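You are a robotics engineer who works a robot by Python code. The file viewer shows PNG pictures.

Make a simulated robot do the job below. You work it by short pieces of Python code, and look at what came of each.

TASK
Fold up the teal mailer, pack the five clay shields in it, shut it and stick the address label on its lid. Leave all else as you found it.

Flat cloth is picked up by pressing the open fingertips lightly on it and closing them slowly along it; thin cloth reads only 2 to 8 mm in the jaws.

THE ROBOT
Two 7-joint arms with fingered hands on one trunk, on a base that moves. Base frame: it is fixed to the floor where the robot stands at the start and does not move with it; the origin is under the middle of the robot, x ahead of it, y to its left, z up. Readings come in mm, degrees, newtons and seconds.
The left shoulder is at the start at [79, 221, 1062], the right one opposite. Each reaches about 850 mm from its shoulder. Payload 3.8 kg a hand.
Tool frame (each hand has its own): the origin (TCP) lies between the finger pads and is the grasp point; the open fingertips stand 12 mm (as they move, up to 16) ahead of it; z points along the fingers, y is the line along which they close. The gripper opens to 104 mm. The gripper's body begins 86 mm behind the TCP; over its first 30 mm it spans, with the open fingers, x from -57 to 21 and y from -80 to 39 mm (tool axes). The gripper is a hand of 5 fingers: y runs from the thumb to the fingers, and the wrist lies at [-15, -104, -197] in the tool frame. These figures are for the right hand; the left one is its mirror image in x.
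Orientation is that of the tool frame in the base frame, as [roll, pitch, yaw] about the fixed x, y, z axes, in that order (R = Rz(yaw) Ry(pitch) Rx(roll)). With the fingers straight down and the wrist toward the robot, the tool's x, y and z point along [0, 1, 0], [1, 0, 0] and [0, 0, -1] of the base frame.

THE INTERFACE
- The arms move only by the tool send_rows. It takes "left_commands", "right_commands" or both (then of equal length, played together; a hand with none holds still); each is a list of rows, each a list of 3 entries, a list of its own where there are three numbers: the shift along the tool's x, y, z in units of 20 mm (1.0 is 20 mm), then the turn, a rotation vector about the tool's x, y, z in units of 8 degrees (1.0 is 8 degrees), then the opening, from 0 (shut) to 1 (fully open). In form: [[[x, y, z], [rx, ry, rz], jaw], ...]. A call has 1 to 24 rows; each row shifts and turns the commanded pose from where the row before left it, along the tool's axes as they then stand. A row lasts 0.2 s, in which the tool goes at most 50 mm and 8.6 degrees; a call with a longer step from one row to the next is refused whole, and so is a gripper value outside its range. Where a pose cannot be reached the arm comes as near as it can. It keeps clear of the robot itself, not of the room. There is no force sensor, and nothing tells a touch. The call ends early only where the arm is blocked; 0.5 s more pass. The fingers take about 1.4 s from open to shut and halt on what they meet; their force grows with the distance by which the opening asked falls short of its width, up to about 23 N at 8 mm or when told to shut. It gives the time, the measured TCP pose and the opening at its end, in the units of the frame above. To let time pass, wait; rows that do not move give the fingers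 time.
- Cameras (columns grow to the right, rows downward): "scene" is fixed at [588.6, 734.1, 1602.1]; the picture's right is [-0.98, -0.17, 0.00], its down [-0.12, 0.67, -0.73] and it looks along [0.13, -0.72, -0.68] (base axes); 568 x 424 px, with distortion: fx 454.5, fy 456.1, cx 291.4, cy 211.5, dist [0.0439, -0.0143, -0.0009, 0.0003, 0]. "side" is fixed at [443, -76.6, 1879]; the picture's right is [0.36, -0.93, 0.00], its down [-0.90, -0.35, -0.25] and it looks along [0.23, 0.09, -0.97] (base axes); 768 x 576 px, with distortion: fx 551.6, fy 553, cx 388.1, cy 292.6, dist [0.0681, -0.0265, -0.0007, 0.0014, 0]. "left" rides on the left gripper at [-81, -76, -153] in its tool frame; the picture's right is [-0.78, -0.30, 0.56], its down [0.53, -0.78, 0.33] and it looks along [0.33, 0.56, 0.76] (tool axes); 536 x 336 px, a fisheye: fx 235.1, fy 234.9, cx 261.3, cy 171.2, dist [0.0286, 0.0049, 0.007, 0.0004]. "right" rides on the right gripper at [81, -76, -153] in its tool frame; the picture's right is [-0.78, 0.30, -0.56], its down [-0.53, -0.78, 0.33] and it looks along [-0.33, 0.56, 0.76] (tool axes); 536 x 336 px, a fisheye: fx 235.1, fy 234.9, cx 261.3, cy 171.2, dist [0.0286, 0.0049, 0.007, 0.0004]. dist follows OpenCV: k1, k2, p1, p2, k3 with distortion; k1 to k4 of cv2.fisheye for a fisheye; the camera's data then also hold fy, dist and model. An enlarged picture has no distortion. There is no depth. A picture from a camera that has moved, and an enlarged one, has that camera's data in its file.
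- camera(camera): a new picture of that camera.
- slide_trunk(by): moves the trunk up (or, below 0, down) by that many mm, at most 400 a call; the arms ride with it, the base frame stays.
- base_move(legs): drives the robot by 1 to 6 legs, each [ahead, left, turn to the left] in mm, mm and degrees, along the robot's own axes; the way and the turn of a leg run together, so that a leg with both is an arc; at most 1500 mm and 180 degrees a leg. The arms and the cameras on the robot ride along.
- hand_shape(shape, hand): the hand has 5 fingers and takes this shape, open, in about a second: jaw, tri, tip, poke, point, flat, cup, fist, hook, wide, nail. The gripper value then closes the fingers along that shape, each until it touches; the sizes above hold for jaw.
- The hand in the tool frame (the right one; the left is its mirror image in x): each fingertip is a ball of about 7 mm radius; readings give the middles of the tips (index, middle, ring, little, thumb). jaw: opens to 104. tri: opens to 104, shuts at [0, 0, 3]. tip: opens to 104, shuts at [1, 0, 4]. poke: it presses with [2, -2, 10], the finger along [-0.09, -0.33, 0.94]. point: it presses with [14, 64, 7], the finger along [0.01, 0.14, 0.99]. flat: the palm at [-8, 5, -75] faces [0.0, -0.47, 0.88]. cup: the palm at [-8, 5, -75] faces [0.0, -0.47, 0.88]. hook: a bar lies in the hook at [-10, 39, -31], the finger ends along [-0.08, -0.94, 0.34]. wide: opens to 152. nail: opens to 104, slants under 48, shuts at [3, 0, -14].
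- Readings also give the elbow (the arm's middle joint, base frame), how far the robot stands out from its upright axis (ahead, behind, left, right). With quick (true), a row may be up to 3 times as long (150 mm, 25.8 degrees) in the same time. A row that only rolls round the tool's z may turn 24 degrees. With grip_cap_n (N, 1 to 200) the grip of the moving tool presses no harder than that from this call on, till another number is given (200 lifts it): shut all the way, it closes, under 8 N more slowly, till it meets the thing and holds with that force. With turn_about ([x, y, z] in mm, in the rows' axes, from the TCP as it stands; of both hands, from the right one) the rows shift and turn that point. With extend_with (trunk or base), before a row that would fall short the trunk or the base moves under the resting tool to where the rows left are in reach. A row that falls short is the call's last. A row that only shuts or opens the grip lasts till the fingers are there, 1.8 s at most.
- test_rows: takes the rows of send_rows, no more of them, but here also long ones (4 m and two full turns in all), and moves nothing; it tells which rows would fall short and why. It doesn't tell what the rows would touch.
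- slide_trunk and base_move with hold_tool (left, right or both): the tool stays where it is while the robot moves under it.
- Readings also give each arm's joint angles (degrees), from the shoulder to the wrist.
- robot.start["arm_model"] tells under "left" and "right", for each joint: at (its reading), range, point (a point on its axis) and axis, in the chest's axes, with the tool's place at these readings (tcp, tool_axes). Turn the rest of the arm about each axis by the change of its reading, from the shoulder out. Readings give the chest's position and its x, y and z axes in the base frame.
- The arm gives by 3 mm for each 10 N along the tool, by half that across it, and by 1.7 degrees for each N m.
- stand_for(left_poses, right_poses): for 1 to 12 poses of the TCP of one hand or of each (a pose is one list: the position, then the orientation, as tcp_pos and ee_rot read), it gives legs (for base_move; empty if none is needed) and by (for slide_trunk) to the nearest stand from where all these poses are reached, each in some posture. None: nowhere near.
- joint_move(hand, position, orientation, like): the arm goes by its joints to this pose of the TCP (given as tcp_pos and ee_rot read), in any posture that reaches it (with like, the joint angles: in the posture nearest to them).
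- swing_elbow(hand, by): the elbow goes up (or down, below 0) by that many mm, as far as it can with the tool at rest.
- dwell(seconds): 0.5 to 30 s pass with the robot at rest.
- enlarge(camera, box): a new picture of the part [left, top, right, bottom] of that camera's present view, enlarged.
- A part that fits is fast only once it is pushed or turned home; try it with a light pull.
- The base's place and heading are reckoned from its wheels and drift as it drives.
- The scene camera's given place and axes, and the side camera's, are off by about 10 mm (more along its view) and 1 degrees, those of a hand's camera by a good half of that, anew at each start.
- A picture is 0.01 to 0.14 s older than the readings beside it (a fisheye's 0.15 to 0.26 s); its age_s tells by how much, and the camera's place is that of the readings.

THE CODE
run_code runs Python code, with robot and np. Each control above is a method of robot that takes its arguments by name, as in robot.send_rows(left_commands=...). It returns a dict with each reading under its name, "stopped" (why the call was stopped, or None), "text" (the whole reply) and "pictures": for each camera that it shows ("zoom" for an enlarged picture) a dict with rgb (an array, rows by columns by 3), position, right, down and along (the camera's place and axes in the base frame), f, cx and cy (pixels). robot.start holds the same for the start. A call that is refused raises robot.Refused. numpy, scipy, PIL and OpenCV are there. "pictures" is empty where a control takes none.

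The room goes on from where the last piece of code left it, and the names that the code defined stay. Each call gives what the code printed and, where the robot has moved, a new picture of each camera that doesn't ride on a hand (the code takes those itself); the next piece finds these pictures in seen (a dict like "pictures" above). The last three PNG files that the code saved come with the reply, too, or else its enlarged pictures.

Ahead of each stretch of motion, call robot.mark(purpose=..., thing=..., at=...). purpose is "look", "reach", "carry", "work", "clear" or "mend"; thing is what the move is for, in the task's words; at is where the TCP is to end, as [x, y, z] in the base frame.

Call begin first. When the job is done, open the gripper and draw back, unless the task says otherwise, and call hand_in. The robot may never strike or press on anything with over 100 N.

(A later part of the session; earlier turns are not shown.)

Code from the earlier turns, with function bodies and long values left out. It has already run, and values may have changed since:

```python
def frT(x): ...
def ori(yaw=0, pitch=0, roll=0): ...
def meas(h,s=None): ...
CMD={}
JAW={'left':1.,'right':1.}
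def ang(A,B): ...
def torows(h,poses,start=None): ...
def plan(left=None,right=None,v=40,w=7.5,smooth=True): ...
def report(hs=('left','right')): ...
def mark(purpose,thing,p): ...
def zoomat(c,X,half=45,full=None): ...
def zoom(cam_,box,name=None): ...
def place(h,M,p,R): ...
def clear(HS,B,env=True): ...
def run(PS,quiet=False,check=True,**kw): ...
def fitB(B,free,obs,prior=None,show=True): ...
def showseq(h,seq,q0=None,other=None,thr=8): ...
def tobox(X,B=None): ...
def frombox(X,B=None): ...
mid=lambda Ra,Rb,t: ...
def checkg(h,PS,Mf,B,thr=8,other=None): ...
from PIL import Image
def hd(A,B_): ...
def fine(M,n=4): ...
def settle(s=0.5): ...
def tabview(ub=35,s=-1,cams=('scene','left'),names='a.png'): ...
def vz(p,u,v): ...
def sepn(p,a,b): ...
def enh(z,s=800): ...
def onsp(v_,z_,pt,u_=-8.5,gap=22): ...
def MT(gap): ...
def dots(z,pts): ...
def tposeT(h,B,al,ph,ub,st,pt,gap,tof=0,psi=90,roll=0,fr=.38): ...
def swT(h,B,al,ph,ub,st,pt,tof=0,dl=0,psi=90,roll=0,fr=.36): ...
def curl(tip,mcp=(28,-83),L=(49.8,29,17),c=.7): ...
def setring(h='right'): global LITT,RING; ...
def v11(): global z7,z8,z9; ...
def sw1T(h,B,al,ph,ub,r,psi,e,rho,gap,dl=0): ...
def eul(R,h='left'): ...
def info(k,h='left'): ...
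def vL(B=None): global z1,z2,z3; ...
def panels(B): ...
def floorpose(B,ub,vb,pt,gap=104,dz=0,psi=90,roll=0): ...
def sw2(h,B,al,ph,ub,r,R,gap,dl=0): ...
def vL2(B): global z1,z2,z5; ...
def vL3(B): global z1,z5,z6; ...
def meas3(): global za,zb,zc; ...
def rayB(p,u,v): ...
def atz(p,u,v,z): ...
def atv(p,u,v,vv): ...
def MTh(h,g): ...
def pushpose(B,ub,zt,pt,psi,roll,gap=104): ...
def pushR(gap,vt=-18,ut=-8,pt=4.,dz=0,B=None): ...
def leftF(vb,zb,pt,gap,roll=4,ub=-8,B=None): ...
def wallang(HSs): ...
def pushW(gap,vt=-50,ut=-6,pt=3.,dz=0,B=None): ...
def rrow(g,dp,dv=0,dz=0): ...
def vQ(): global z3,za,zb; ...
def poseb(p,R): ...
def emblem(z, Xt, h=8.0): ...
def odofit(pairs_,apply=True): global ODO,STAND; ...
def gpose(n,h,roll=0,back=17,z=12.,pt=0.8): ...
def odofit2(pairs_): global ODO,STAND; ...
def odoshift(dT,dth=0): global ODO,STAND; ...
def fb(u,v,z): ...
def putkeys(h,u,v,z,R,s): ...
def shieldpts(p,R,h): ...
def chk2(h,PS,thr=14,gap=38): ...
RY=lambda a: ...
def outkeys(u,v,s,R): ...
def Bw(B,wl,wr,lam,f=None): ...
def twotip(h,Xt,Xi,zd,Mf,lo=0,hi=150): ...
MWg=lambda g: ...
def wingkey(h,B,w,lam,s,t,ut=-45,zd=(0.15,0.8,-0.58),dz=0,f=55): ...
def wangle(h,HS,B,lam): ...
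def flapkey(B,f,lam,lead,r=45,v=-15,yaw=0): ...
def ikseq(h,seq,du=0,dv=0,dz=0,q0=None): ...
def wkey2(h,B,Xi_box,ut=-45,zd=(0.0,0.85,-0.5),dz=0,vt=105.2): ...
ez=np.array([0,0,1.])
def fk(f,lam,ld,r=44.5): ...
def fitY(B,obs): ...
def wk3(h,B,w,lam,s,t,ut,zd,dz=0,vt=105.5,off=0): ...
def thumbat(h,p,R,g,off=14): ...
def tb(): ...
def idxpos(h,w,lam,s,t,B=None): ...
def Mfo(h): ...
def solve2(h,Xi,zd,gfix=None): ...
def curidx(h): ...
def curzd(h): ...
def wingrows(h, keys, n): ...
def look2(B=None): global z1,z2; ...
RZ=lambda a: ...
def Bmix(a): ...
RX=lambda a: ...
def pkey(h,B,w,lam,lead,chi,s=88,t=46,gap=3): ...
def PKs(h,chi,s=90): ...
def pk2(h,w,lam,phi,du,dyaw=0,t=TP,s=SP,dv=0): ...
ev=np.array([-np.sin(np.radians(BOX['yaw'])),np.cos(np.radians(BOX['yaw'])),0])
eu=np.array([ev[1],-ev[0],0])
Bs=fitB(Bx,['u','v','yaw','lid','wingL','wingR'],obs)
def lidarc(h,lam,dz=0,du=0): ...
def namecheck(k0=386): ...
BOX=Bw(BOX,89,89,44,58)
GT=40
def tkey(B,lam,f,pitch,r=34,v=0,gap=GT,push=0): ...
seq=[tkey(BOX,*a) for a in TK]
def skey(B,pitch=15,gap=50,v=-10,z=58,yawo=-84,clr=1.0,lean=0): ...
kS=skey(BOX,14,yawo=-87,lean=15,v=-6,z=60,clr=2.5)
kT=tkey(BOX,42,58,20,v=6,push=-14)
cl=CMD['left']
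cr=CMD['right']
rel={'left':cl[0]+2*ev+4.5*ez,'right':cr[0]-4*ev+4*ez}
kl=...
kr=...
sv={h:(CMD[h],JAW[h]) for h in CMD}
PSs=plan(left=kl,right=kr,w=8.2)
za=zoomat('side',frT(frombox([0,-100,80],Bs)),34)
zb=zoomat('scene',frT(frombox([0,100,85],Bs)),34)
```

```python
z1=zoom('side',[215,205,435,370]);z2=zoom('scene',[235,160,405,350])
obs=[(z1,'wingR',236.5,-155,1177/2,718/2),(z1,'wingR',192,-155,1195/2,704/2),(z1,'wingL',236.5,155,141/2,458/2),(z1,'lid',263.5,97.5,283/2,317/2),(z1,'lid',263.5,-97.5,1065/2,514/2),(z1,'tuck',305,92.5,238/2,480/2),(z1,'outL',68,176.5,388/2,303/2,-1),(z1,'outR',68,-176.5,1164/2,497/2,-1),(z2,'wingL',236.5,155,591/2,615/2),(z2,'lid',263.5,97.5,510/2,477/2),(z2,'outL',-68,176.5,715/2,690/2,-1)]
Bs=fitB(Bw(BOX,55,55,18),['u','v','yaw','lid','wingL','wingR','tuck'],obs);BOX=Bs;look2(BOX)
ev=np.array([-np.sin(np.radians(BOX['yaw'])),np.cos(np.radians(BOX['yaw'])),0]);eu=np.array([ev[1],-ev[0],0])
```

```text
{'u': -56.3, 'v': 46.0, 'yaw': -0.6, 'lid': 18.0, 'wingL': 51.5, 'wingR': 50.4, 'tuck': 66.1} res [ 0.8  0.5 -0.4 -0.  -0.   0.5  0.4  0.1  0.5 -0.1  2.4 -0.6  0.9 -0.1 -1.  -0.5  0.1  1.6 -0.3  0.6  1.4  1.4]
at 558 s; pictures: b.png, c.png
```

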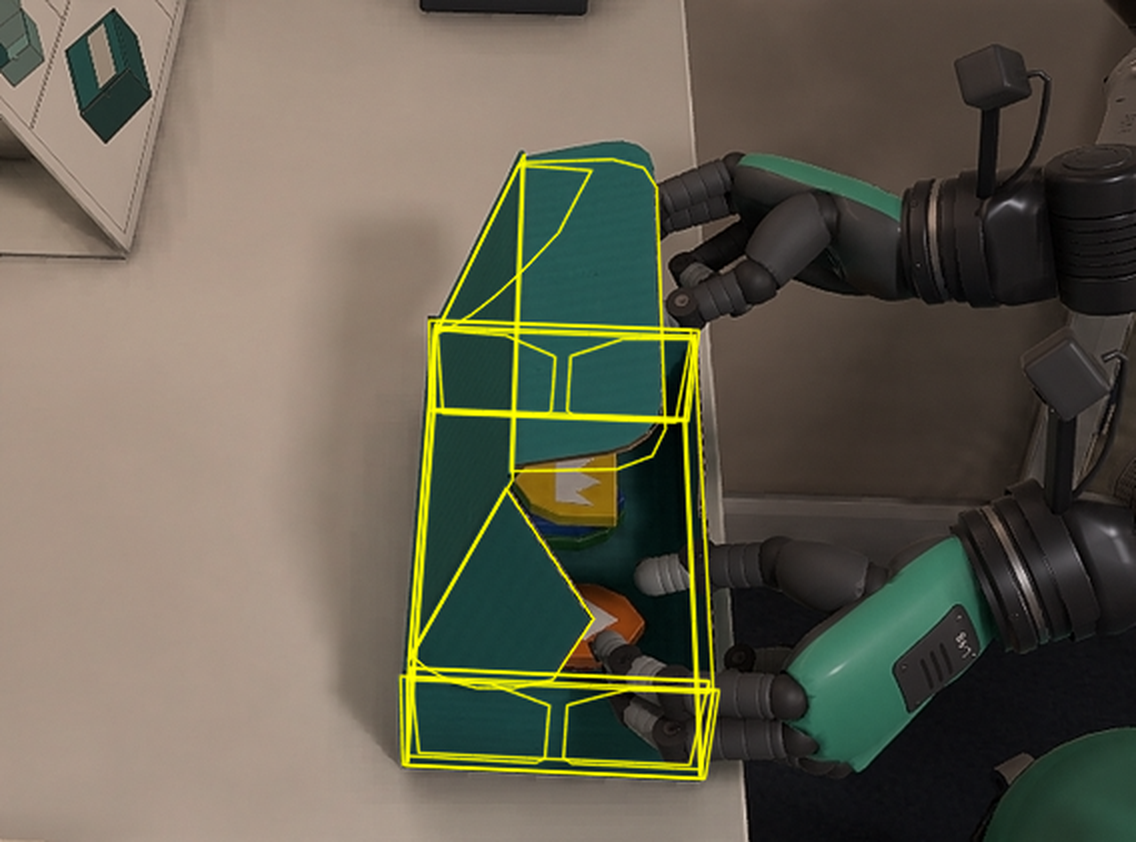

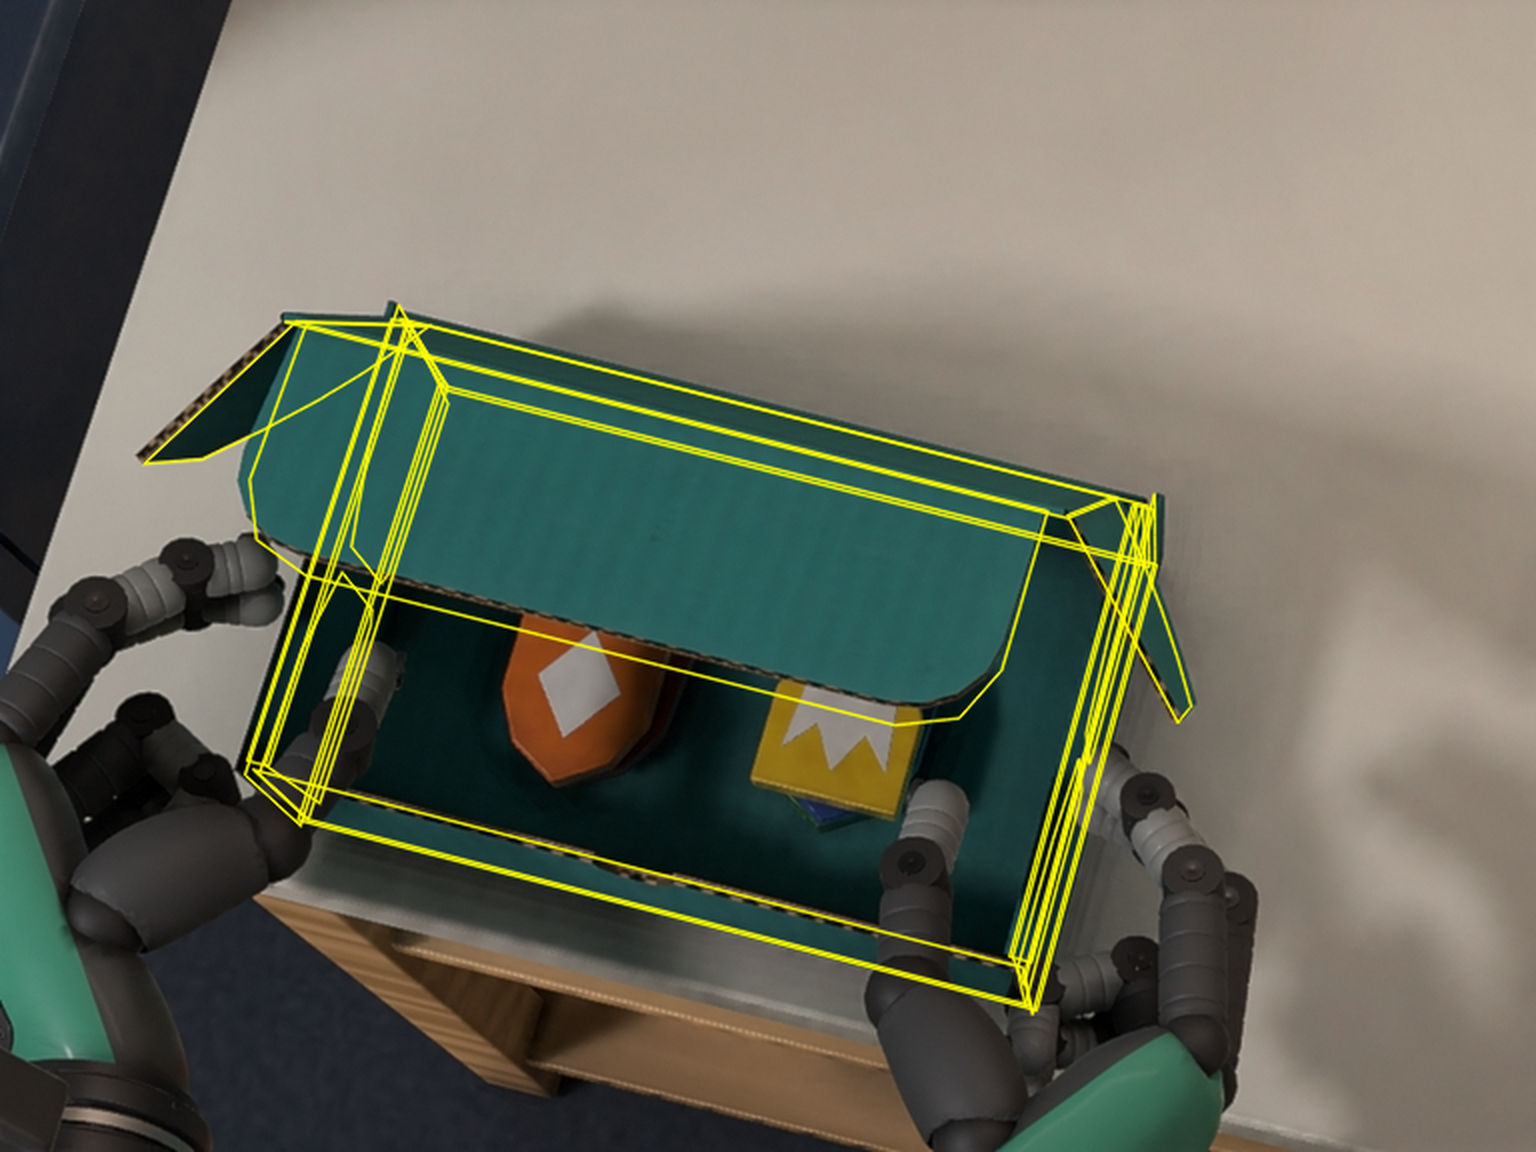

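```python
BOX=dict(BOX,tuck=57);Bstart=dict(BOX)
SP=95;TP=42
def pk3(h,w,lam,phi,dv=0,dz=0,du=0,chi=20,back=0):
    k=pkey(h,Bstart,w,lam,phi-w,chi,s=SP,t=TP)
    return k[0]+(1.0*k[1][:,1])+(-1 if h=='left' else 1)*dv*ev+dz*ez+du*eu-back*k[1][:,2],k[1],k[2],k[3]
K={}
for h,sg in(('left',1),('right',-1)):
    w=BOX['wing'+h[0].upper()];a=pk3(h,w,18,58,back=26);b=pk3(h,w,18,58)
    K[h]=[(a[0]-4*ez,a[1],38/104,18),(b[0],b[1],34/104,10)]
PSt=plan(**K)
for h in K: checkg(h,PSt,lambda j:MTh(h,j*104),BOX,thr=14);print(np.round([p[0] for p in PSt[h]]).tolist())
SEQ=[(51,18,58),(55,10,60),(75,6,66),(91,6,70),(91,20,70),(91,35,70),(91,44,70),(91,52,70)]
for h in K: showseq(h,[pk3(h,*a) for a in SEQ],thr=10)
print([round(hd(place('left',pk3('left',*a)[2],*pk3('left',*a)[:2]),place('right',pk3('right',*a)[2],*pk3('right',*a)[:2]))) for a in SEQ])
print(robot.test_rows(**{h+'_commands':torows(h,PSt[h]+[(*pk3(h,*a)[:2],0) for a in SEQ]) for h in K})['text'][:300])
```

```text
left 8 rows {'index/wingL': (1.7, 1), 'middle/wingL': (11.9, 1), 'thumb/wingL': (13.4, 6)}
[[-86.0, 153.0, 111.0], [-84.0, 167.0, 129.0], [-81.0, 178.0, 143.0], [-76.0, 184.0, 152.0], [-71.0, 185.0, 154.0], [-65.0, 183.0, 154.0], [-56.0, 176.0, 151.0], [-52.0, 172.0, 149.0]]
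right 8 rows {'index/wingR': (1.2, 1), 'middle/wingR': (11.2, 1), 'thumb/wingR': (13.4, 6)}
[[-88.0, -62.0, 113.0], [-86.0, -76.0, 131.0], [-82.0, -87.0, 144.0], [-78.0, -92.0, 152.0], [-74.0, -93.0, 154.0], [-67.0, -91.0, 154.0], [-58.0, -85.0, 151.0], [-54.0, -81.0, 149.0]]
[-52. 172. 149.] [  5.  10. -12. 130. -20. -54. 102.] e 0 d 318 oth None {'middle/wingL': -0.5, 'thumb/wingL': -0.1, 'index/wingL': 2.6}
[-42. 170. 157.] [  8.   9. -14. 128. -23. -57. 104.] e 0 d 325 oth None {'thumb/wingL': -0.0, 'middle/wingL': 0.4, 'index/wingL': 2.0}
[-42. 157. 159.] [ 11.   5. -19. 127. -32. -65. 112.] e 0 d 331 oth None {'thumb/wingL': -0.2, 'middle/wingL': 0.8, 'index/wingL': 1.2}
[-44. 145. 159.] [ 13.   2. -22. 126. -39. -70. 119.] e 0 d 338 oth None {'thumb/wingL': -0.8, 'index/wingL': 0.4, 'middle/wingL': 0.4}
[-64. 145. 144.] [  7.   2. -23. 128. -41. -67. 120.] e 0 d 326 oth None {'thumb/wingL': -0.7, 'index/wingL': 0.4, 'middle/wingL': 0.4}
[-81. 145. 123.] [  1.   2. -23. 129. -44. -64. 122.] e 0 d 320 oth None {'thumb/wingL': -0.7, 'index/wingL': 0.3, 'middle/wingL': 0.5}
[-88. 145. 108.] [ -2.   2. -23. 129. -46. -61. 124.] e 0 d 322 oth None {'thumb/wingL': -0.7, 'index/wingL': 0.3, 'middle/wingL': 0.5, 'thumb/tuck': 8.2}
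[-93. 145.  94.] [ -4.   2. -23. 128. -47. -59. 126.] e 0 d 325 oth None {'thumb/wingL': -0.7, 'thumb/tuck': -0.3, 'index/wingL': 0.3, 'middle/wingL': 0.5, 'middle/spL': 5.6, 'middle/outL': 5.8, 'middle/inL': 6.0, 'ring/outL': 6.6, 'ring/spL': 9.2, 'ring/front': 9.6}
[-54. -81. 149.] [ 10.   7. -26. 126. -35. -60. 112.] e 0 d 336 oth None {'middle/wingR': -0.5, 'thumb/wingR': -0.1, 'index/wingR': 2.6}
[-44. -78. 157.] [ 13.   5. -27. 124. -37. -63. 112.] e 0 d 345 oth None {'thumb/wingR': -0.0, 'middle/wingR': 0.4, 'index/wingR': 2.0}
[-45. -65. 159.] [ 16.   1. -31. 121. -44. -71. 120.] e 0 d 359 oth None {'thumb/wingR': -0.2, 'middle/wingR': 0.8, 'index/wingR': 1.2}
[-46. -53. 159.] [ 18.  -3. -34. 118. -49. -76. 126.] e 0 d 371 oth None {'thumb/wingR': -0.8, 'index/wingR': 0.4, 'middle/wingR': 0.4}
[-66. -53. 144.] [ 13.  -2. -35. 121. -52. -74. 127.] e 0 d 360 oth None {'thumb/wingR': -0.7, 'index/wingR': 0.4, 'middle/wingR': 0.4}
[-83. -53. 123.] [  7.  -2. -35. 122. -55. -71. 130.] e 0 d 355 oth None {'thumb/wingR': -0.7, 'index/wingR': 0.3, 'middle/wingR': 0.5}
[-90. -53. 108.] [  5.  -2. -35. 121. -57. -69. 132.] e 0 d 356 oth None {'thumb/wingR': -0.7, 'index/wingR': 0.3, 'middle/wingR': 0.5, 'thumb/tuck': 8.2}
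[-95. -53.  94.] [  2.  -1. -35. 121. -58. -67. 133.] e 0 d 359 oth None {'thumb/wingR': -0.7, 'thumb/tuck': -0.3, 'index/wingR': 0.3, 'middle/wingR': 0.5, 'middle/spR': 5.6, 'middle/outR': 5.8, 'middle/inR': 6.0, 'ring/outR': 6.2, 'ring/spR': 8.9, 'ring/front': 9.3}
[178, 157, 83, 31, 31, 31, 31, 31]
every row is in reach
left fingertips at the last pose, as now bent (base frame): [[600.0, 239.0, 899.0], [595.0, 238.0, 883.0], [528.0, 224.0, 890.0], [519.0, 224.0, 881.0], [588.0, 198.0, 896.0]]
right fingertips at the last pose, as now bent (base frame): [[627.0, 5.0, 897.0], [621.0, 5.0, 881.0]
at 558 s; pictures: scene, side
```

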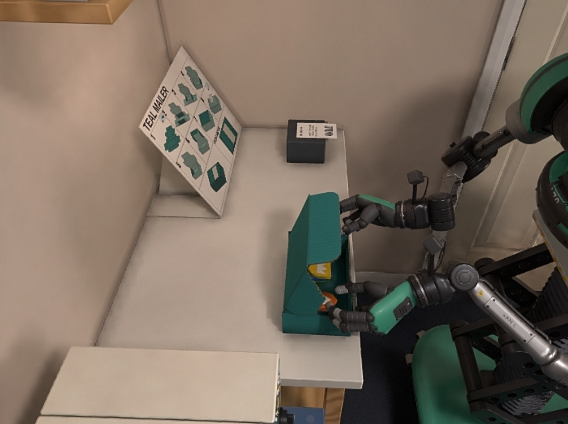

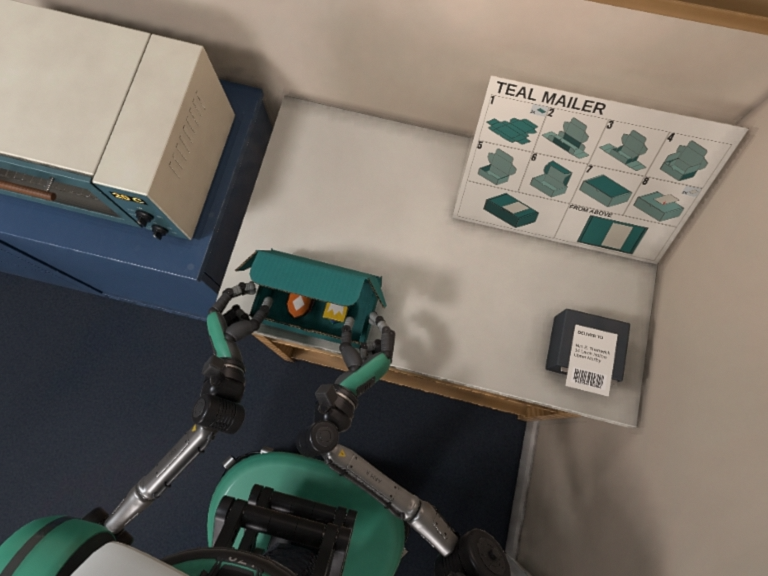

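```python
for h,sg in(('left',1),('right',-1)):
    w=BOX['wing'+h[0].upper()];a=pk3(h,w,18,58,back=24);b=pk3(h,w,18,58)
    K[h]=[(CMD[h][0]+sg*24*ev+14*ez,mid(CMD[h][1],a[1],.4),34/104,18),(a[0]-6*ez,a[1],34/104,18),(b[0],b[1],30/104,10)]
PSt=plan(**K)
for h in K:
    PSt[h]=[(p,R,34/104 if i<len(PSt[h])-1 else 26/104) for i,(p,R,j) in enumerate(PSt[h])]
    checkg(h,PSt,lambda j:MTh(h,j*104),BOX,thr=14)
    PSt[h]+=[(*PSt[h][-1][:2],12/104),(*PSt[h][-1][:2],0)]
mark('mend','mailer lid wings',PSt['right'][-1][0])
run(PSt,quiet=True);settle(0.5);report();look2(BOX)
zl=zoomat('left',frT(meas('left')[0]),60);zr=zoomat('right',frT(meas('right')[0]),60)
Image.fromarray(np.hstack([np.array(enh(zl,700)),np.array(enh(zr,700))])).save('a.png')
```

```text
left 8 rows {'index/wingL': (6.9, 2), 'thumb/wingL': (10.3, 7), 'middle/wingL': (11.6, 7)}
right 8 rows {'index/wingR': (7.0, 2), 'thumb/wingR': (10.3, 7), 'middle/wingR': (11.6, 7)}
left tcp [-52.7 172.4 151. ] err [-0.5  0.3  1.8] rot err [-0.1 -0.3  0.3] gap 0.0 q [ 10.  27. -20. 130. -21. -59. 120.] elbow [-523.  354.   67.]
   tips [[-45.4, 171.5, 156.6], [-47.3, 178.2, 144.1], [-114.8, 204.5, 149.1], [-122.0, 210.2, 139.4], [-54.1, 166.5, 148.9]]
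right tcp [-55.6 -80.3 148.9] err [-1.4  0.6 -0.5] rot err [ 0.  -0.2  0. ] gap 0.2 q [ 37.  38. -54. 126. -24. -78. 145.] elbow [-427. -374.  128.]
   tips [[-49.6, -80.0, 156.0], [-52.4, -85.5, 138.4], [-117.4, -111.3, 146.1], [-123.9, -115.3, 138.2], [-57.9, -73.4, 146.5]]
at 563 s; pictures: scene, side, b.png, c.png, a.png
```

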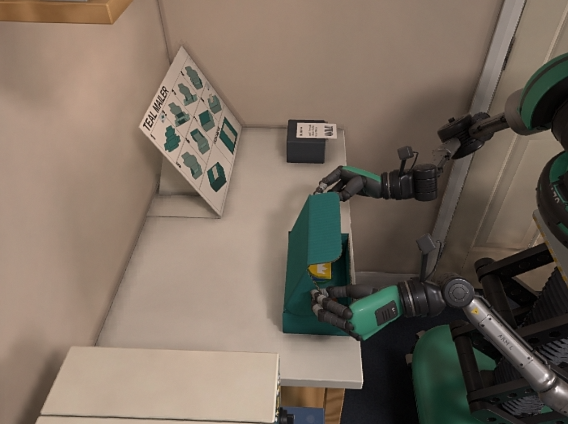

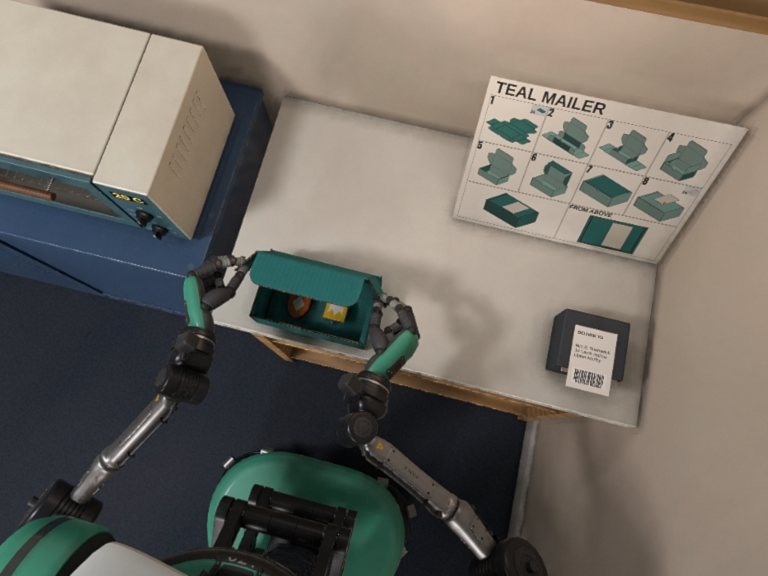

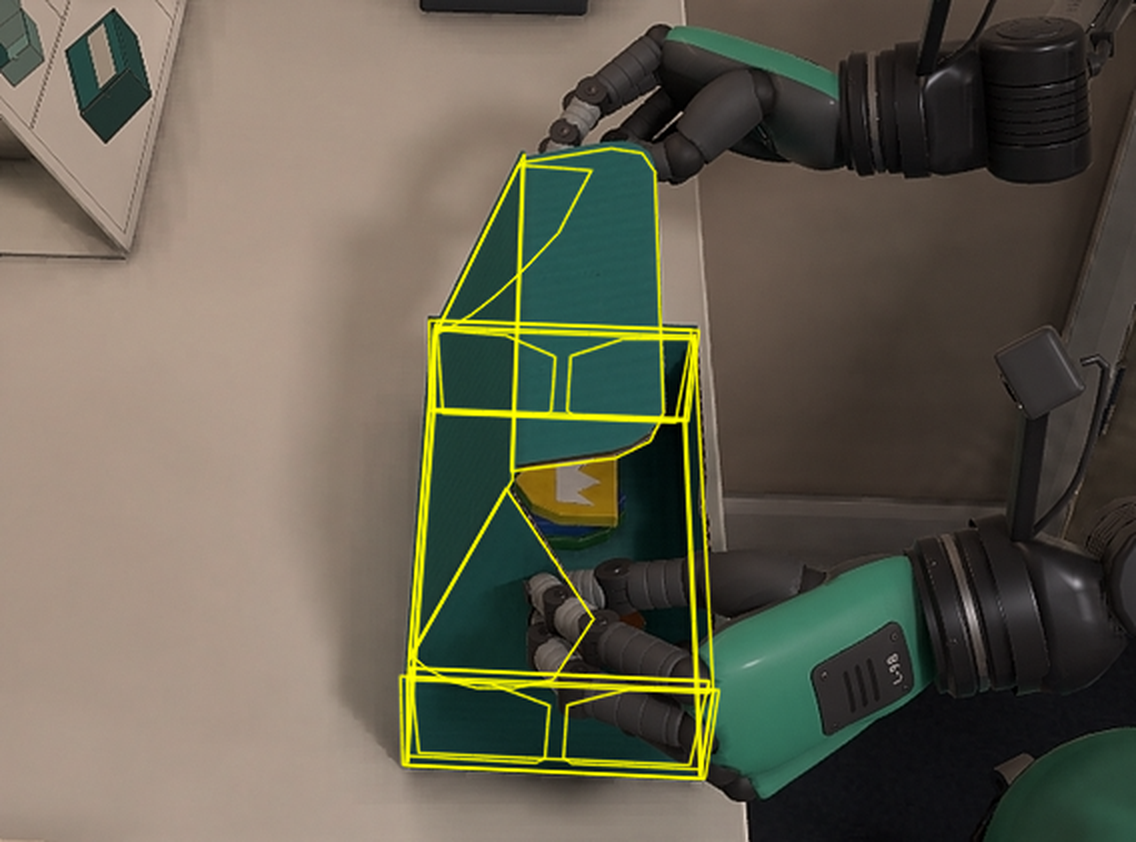

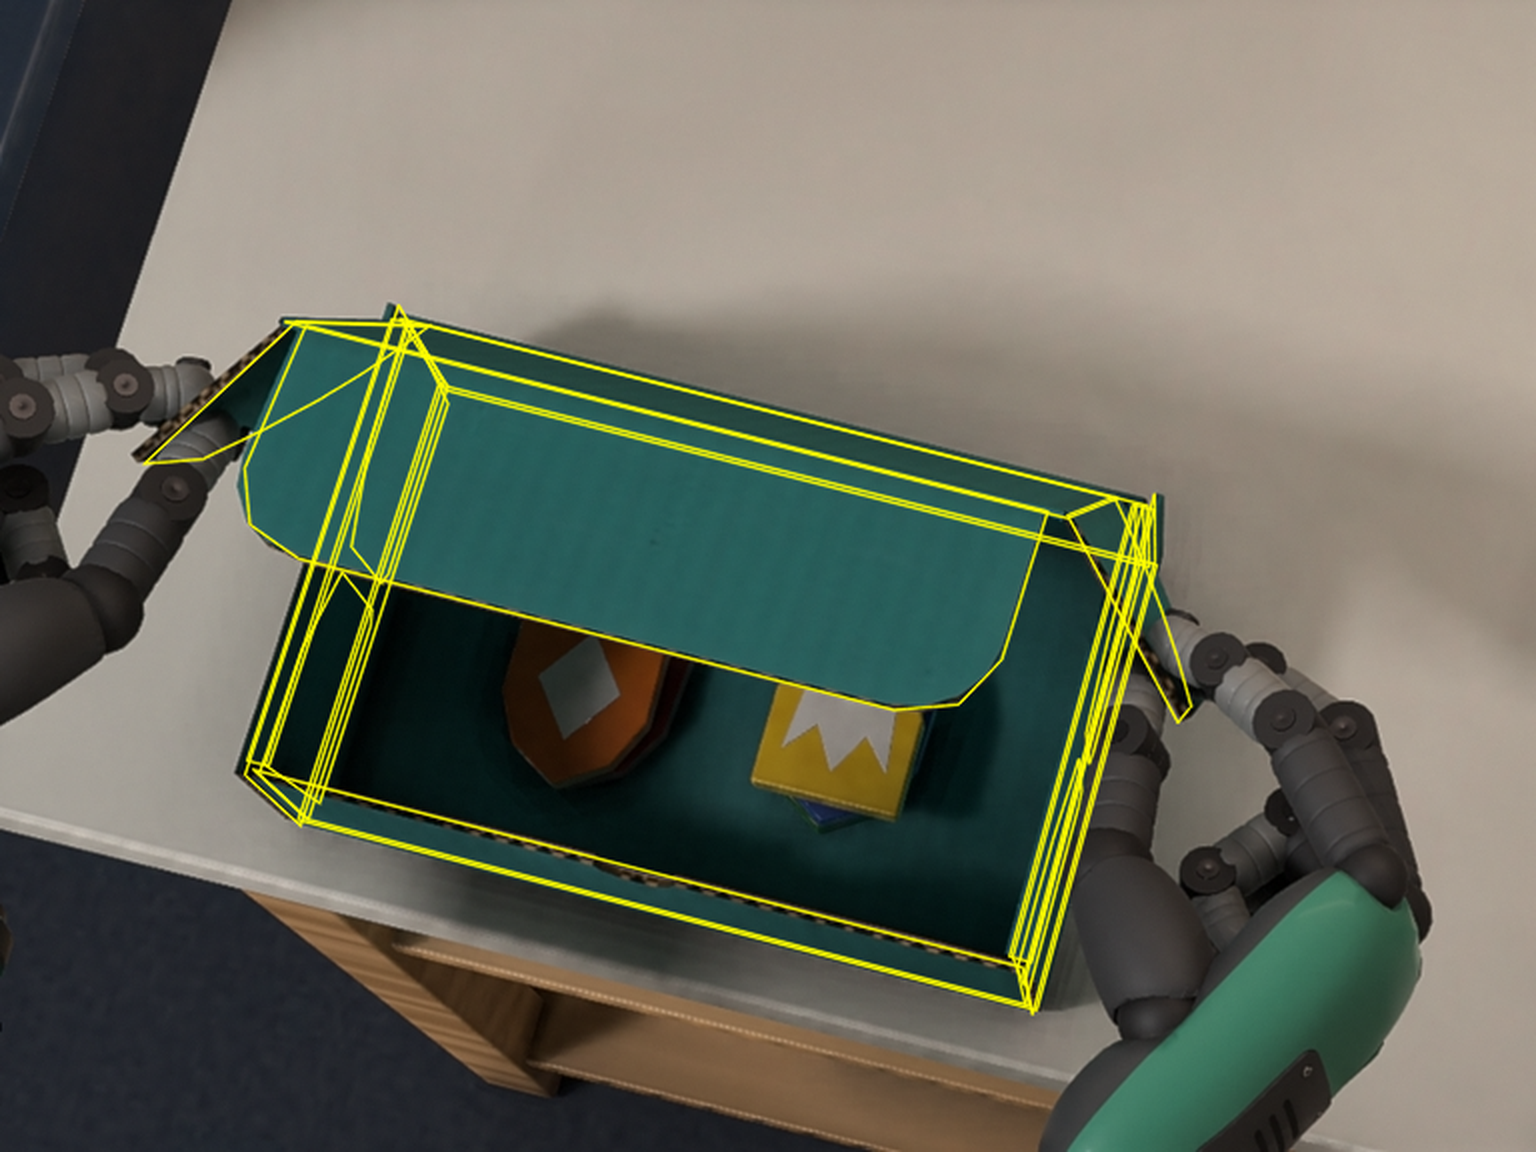

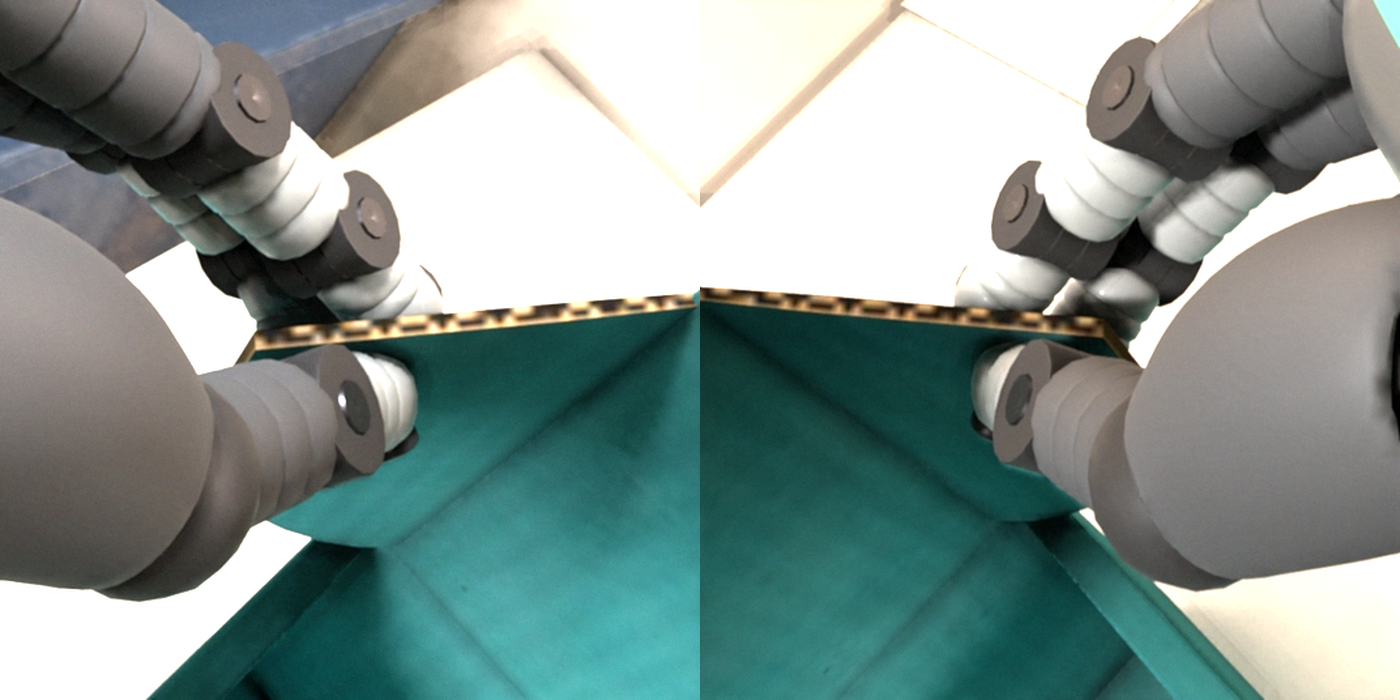

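```python
K={h:[(*pk3(h,58,12,61,dv=1)[:2],0,8),(*pk3(h,76,10,66,dv=3.5)[:2],0,9),(*pk3(h,91,11,70,dv=5)[:2],0,8),(*pk3(h,91,18,70,dv=5,dz=-1.5)[:2],0,8),(*pk3(h,91,26,70,dv=5,dz=-2.5)[:2],0,9)] for h in('left','right')}
PSu=plan(**K,w=5)
for h in K: print(np.round([p[0] for p in PSu[h]],1).tolist())
mark('work','mailer lid wings',PSu['right'][-1][0])
run(PSu,quiet=True);report();Bx=Bw(BOX,90,90,23);look2(Bx)
za=zoomat('side',frT(frombox([30,-100,80],Bs)),30);zb=zoomat('scene',frT(frombox([20,100,85],Bs)),30)
Image.fromarray(np.hstack([np.array(enh(za,800))[:590],np.array(enh(zb,800))[:590]])).save('a.png')
```

```text
[[-48.1, 170.1, 152.6], [-46.5, 164.4, 154.9], [-48.1, 155.0, 155.4], [-49.7, 145.7, 155.1], [-51.8, 139.9, 154.0], [-57.0, 139.9, 149.3], [-63.3, 140.0, 143.0], [-69.1, 140.0, 136.4], [-71.7, 140.1, 133.3]]
[[-50.4, -78.5, 152.7], [-48.9, -72.4, 154.9], [-50.3, -63.2, 155.4], [-51.8, -53.9, 155.1], [-53.7, -47.9, 154.0], [-58.9, -47.9, 149.3], [-65.2, -47.8, 142.9], [-71.0, -47.8, 136.4], [-73.6, -47.7, 133.3]]
left tcp [-72.7 144.5 137. ] err [-1.   4.5  3.7] rot err [-0.1 -0.7  1.2] gap 0.0 q [ 11.  14. -30. 128. -40. -74. 132.] elbow [-521.  292.   47.]
   tips [[-65.2, 148.1, 142.9], [-70.9, 149.7, 127.2], [-141.1, 162.6, 134.2], [-149.0, 162.5, 124.4], [-72.2, 136.8, 136.8]]
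right tcp [-74.7 -51.  134. ] err [-1.  -3.3  0.7] rot err [-0.2 -0.4 -1.2] gap 0.1 q [ 34.  21. -56. 120. -36. -95. 151.] elbow [-423. -292.   82.]
   tips [[-68.0, -54.2, 140.8], [-70.3, -55.6, 125.5], [-141.8, -66.4, 130.8], [-150.8, -68.1, 120.6], [-74.2, -42.7, 133.6]]
at 565 s; pictures: scene, side, b.png, c.png, a.png
```

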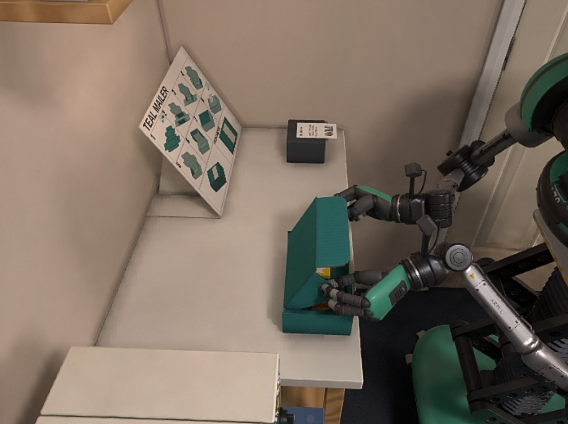

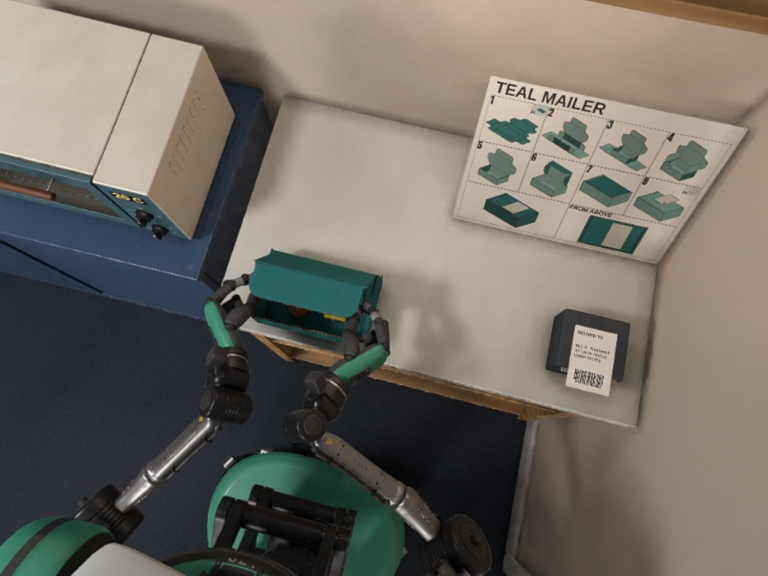

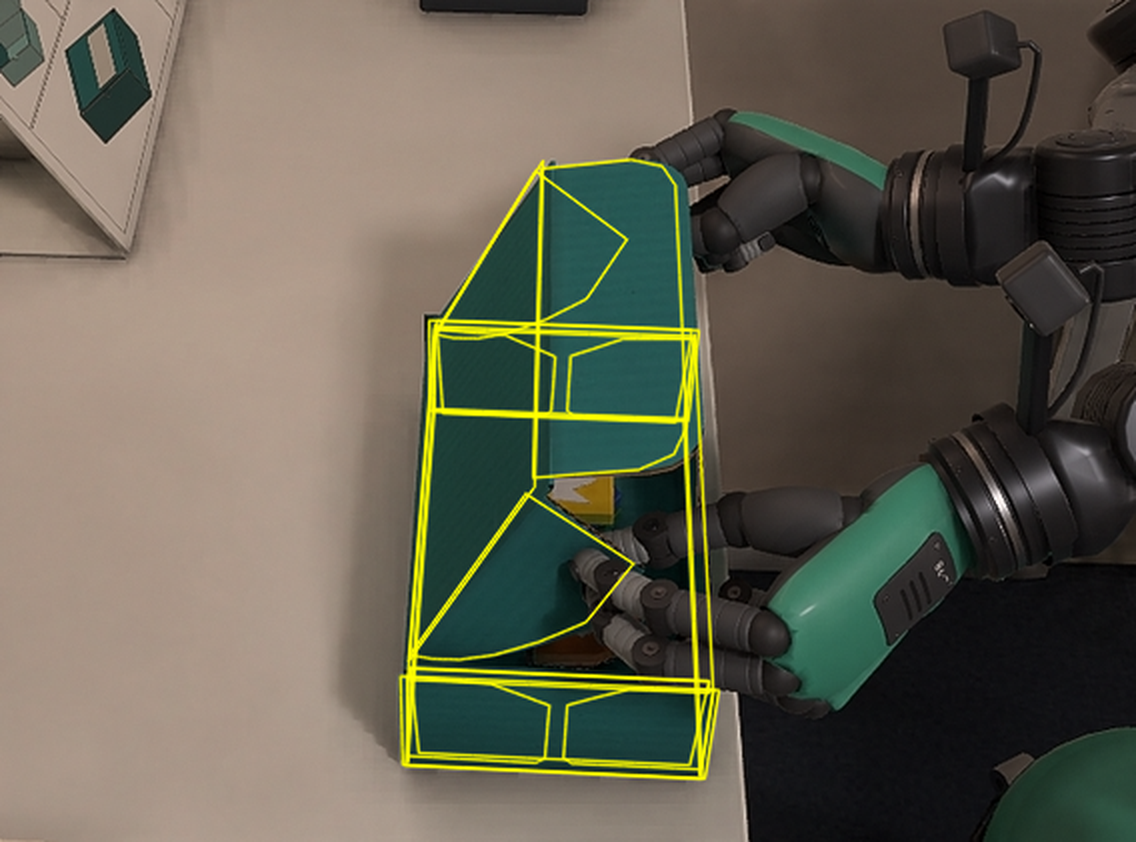

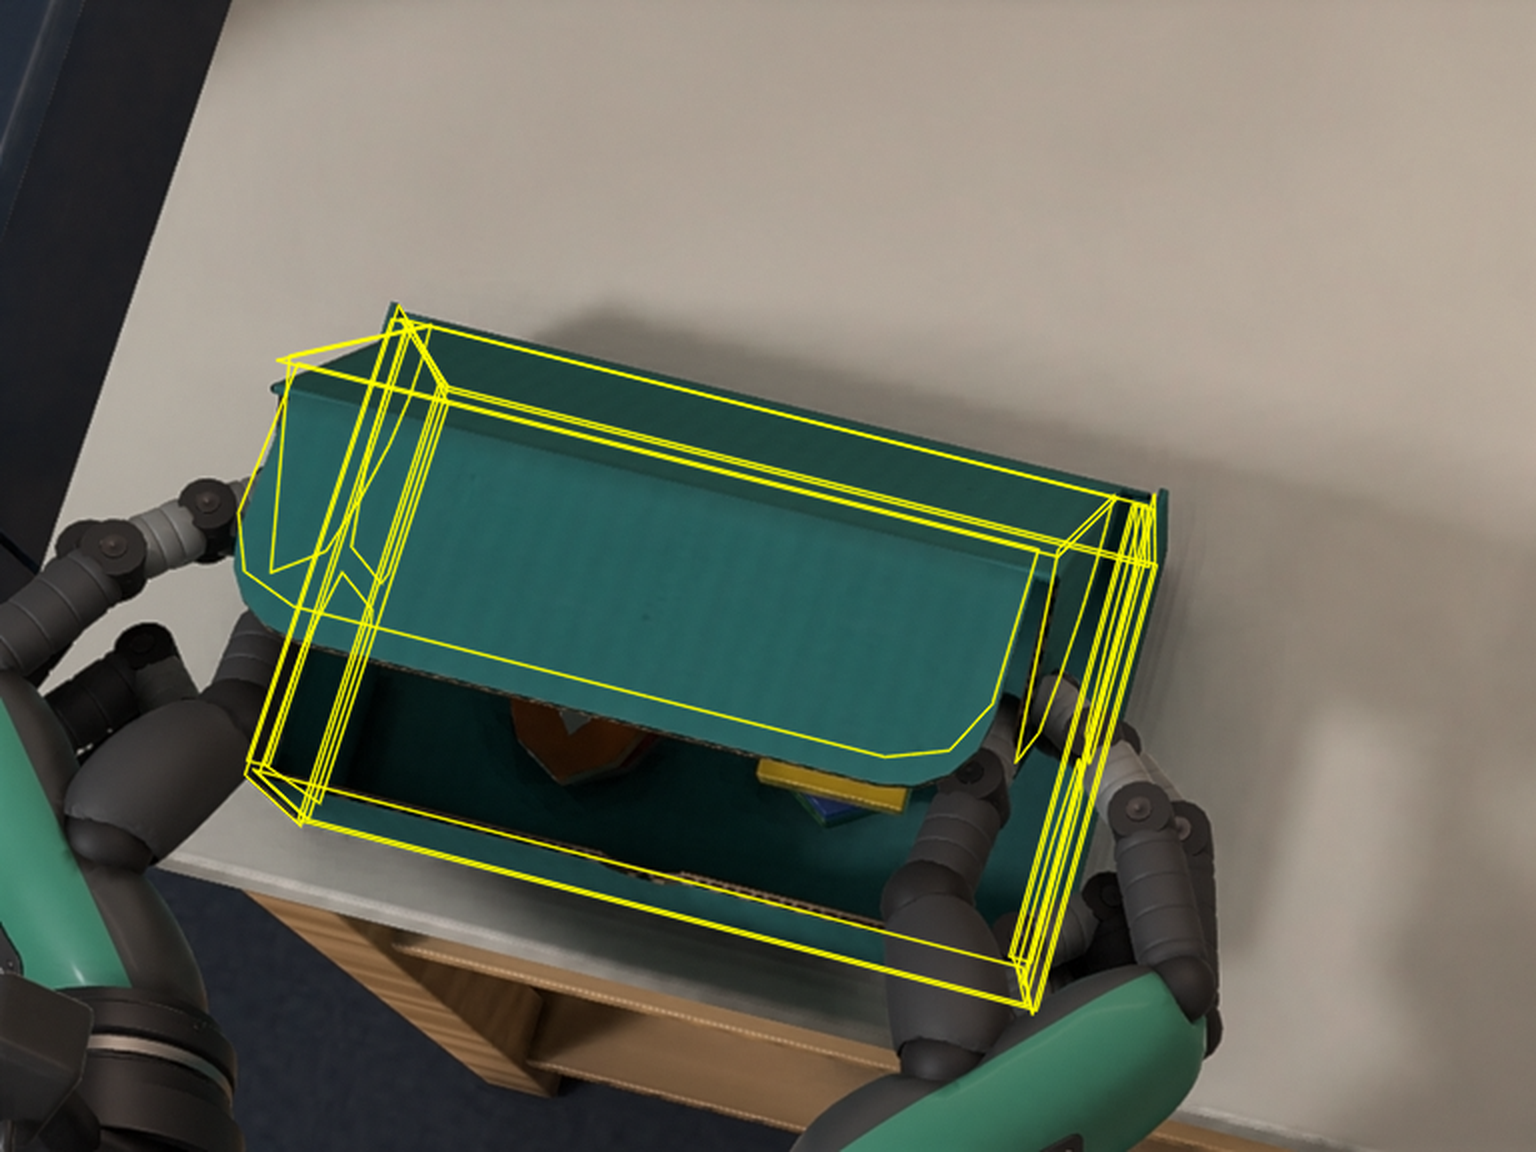

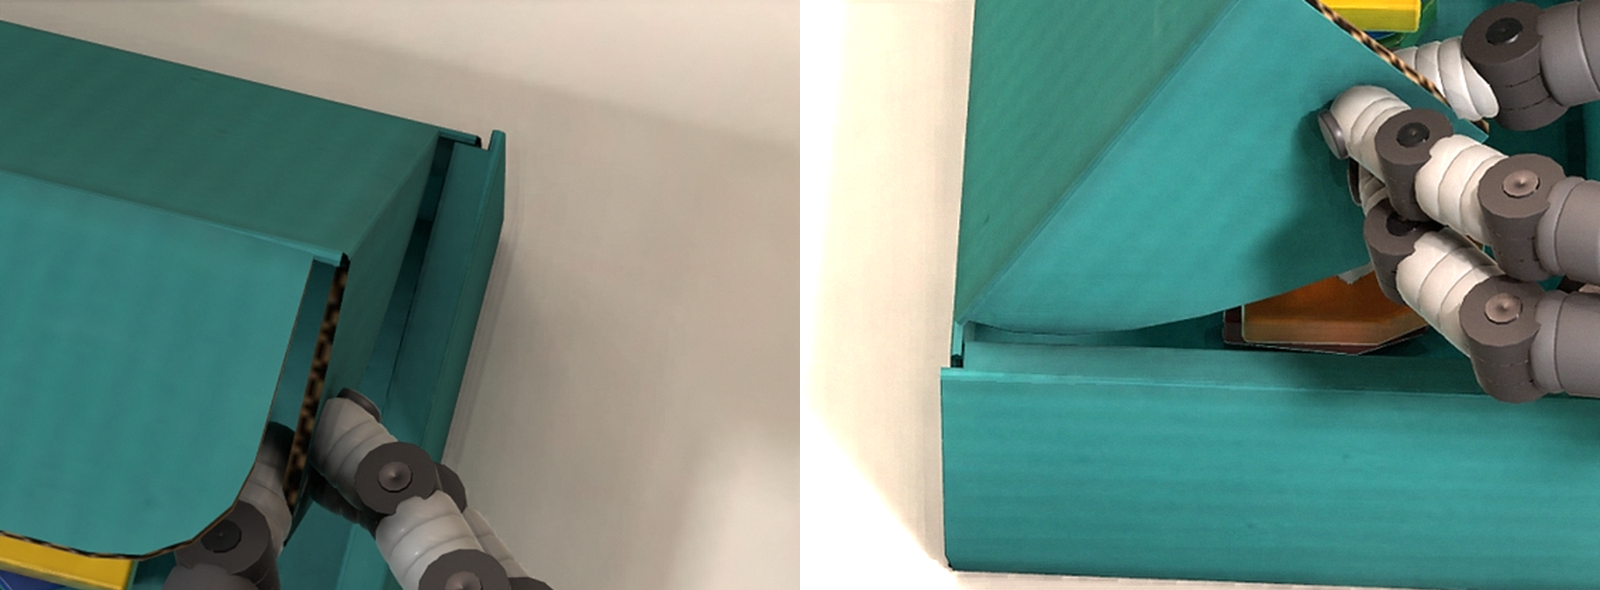

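```python
K={h:[(*pk3(h,91,35,70,dv=5,dz=-2.5)[:2],0,10),(*pk3(h,91,43,70,dv=4.5,dz=-2.5)[:2],0,10),(*pk3(h,91,50.5,70,dv=3.5,dz=-2.5,chi=19)[:2],0,8)] for h in('left','right')}
PSv=plan(**K,w=5)
mark('work','mailer lid',PSv['right'][-1][0])
run(PSv,quiet=True);report();Bx=Bw(BOX,90,90,50);look2(Bx)
za=zoomat('side',frT(frombox([0,-100,80],Bs)),34);zb=zoomat('scene',frT(frombox([-10,100,90],Bs)),38)
Image.fromarray(np.hstack([np.array(enh(za,800))[:590],np.array(enh(zb,800))[:590]])).save('a.png')
```

```text
left tcp [-93.4 143.8  97.6] err [-1.1  2.1  3.3] rot err [-0.1 -0.6  0.6] gap 0.1 q [  4.  17. -31. 128. -45. -70. 140.] elbow [-554.  301.   49.]
   tips [[-85.3, 148.6, 101.9], [-92.8, 147.9, 83.9], [-161.6, 162.7, 93.8], [-169.3, 162.6, 83.8], [-93.1, 136.1, 97.4]]
right tcp [-96.  -51.9  95.2] err [-1.7 -2.9  0.9] rot err [ 0.  -0.6 -1. ] gap 0.1 q [ 29.  23. -59. 120. -42. -92. 156.] elbow [-449. -302.   77.]
   tips [[-89.5, -55.1, 101.3], [-91.4, -56.4, 86.8], [-163.0, -67.4, 90.6], [-171.8, -69.2, 80.2], [-96.0, -43.6, 94.3]]
at 567 s; pictures: scene, side, b.png, c.png, a.png
```

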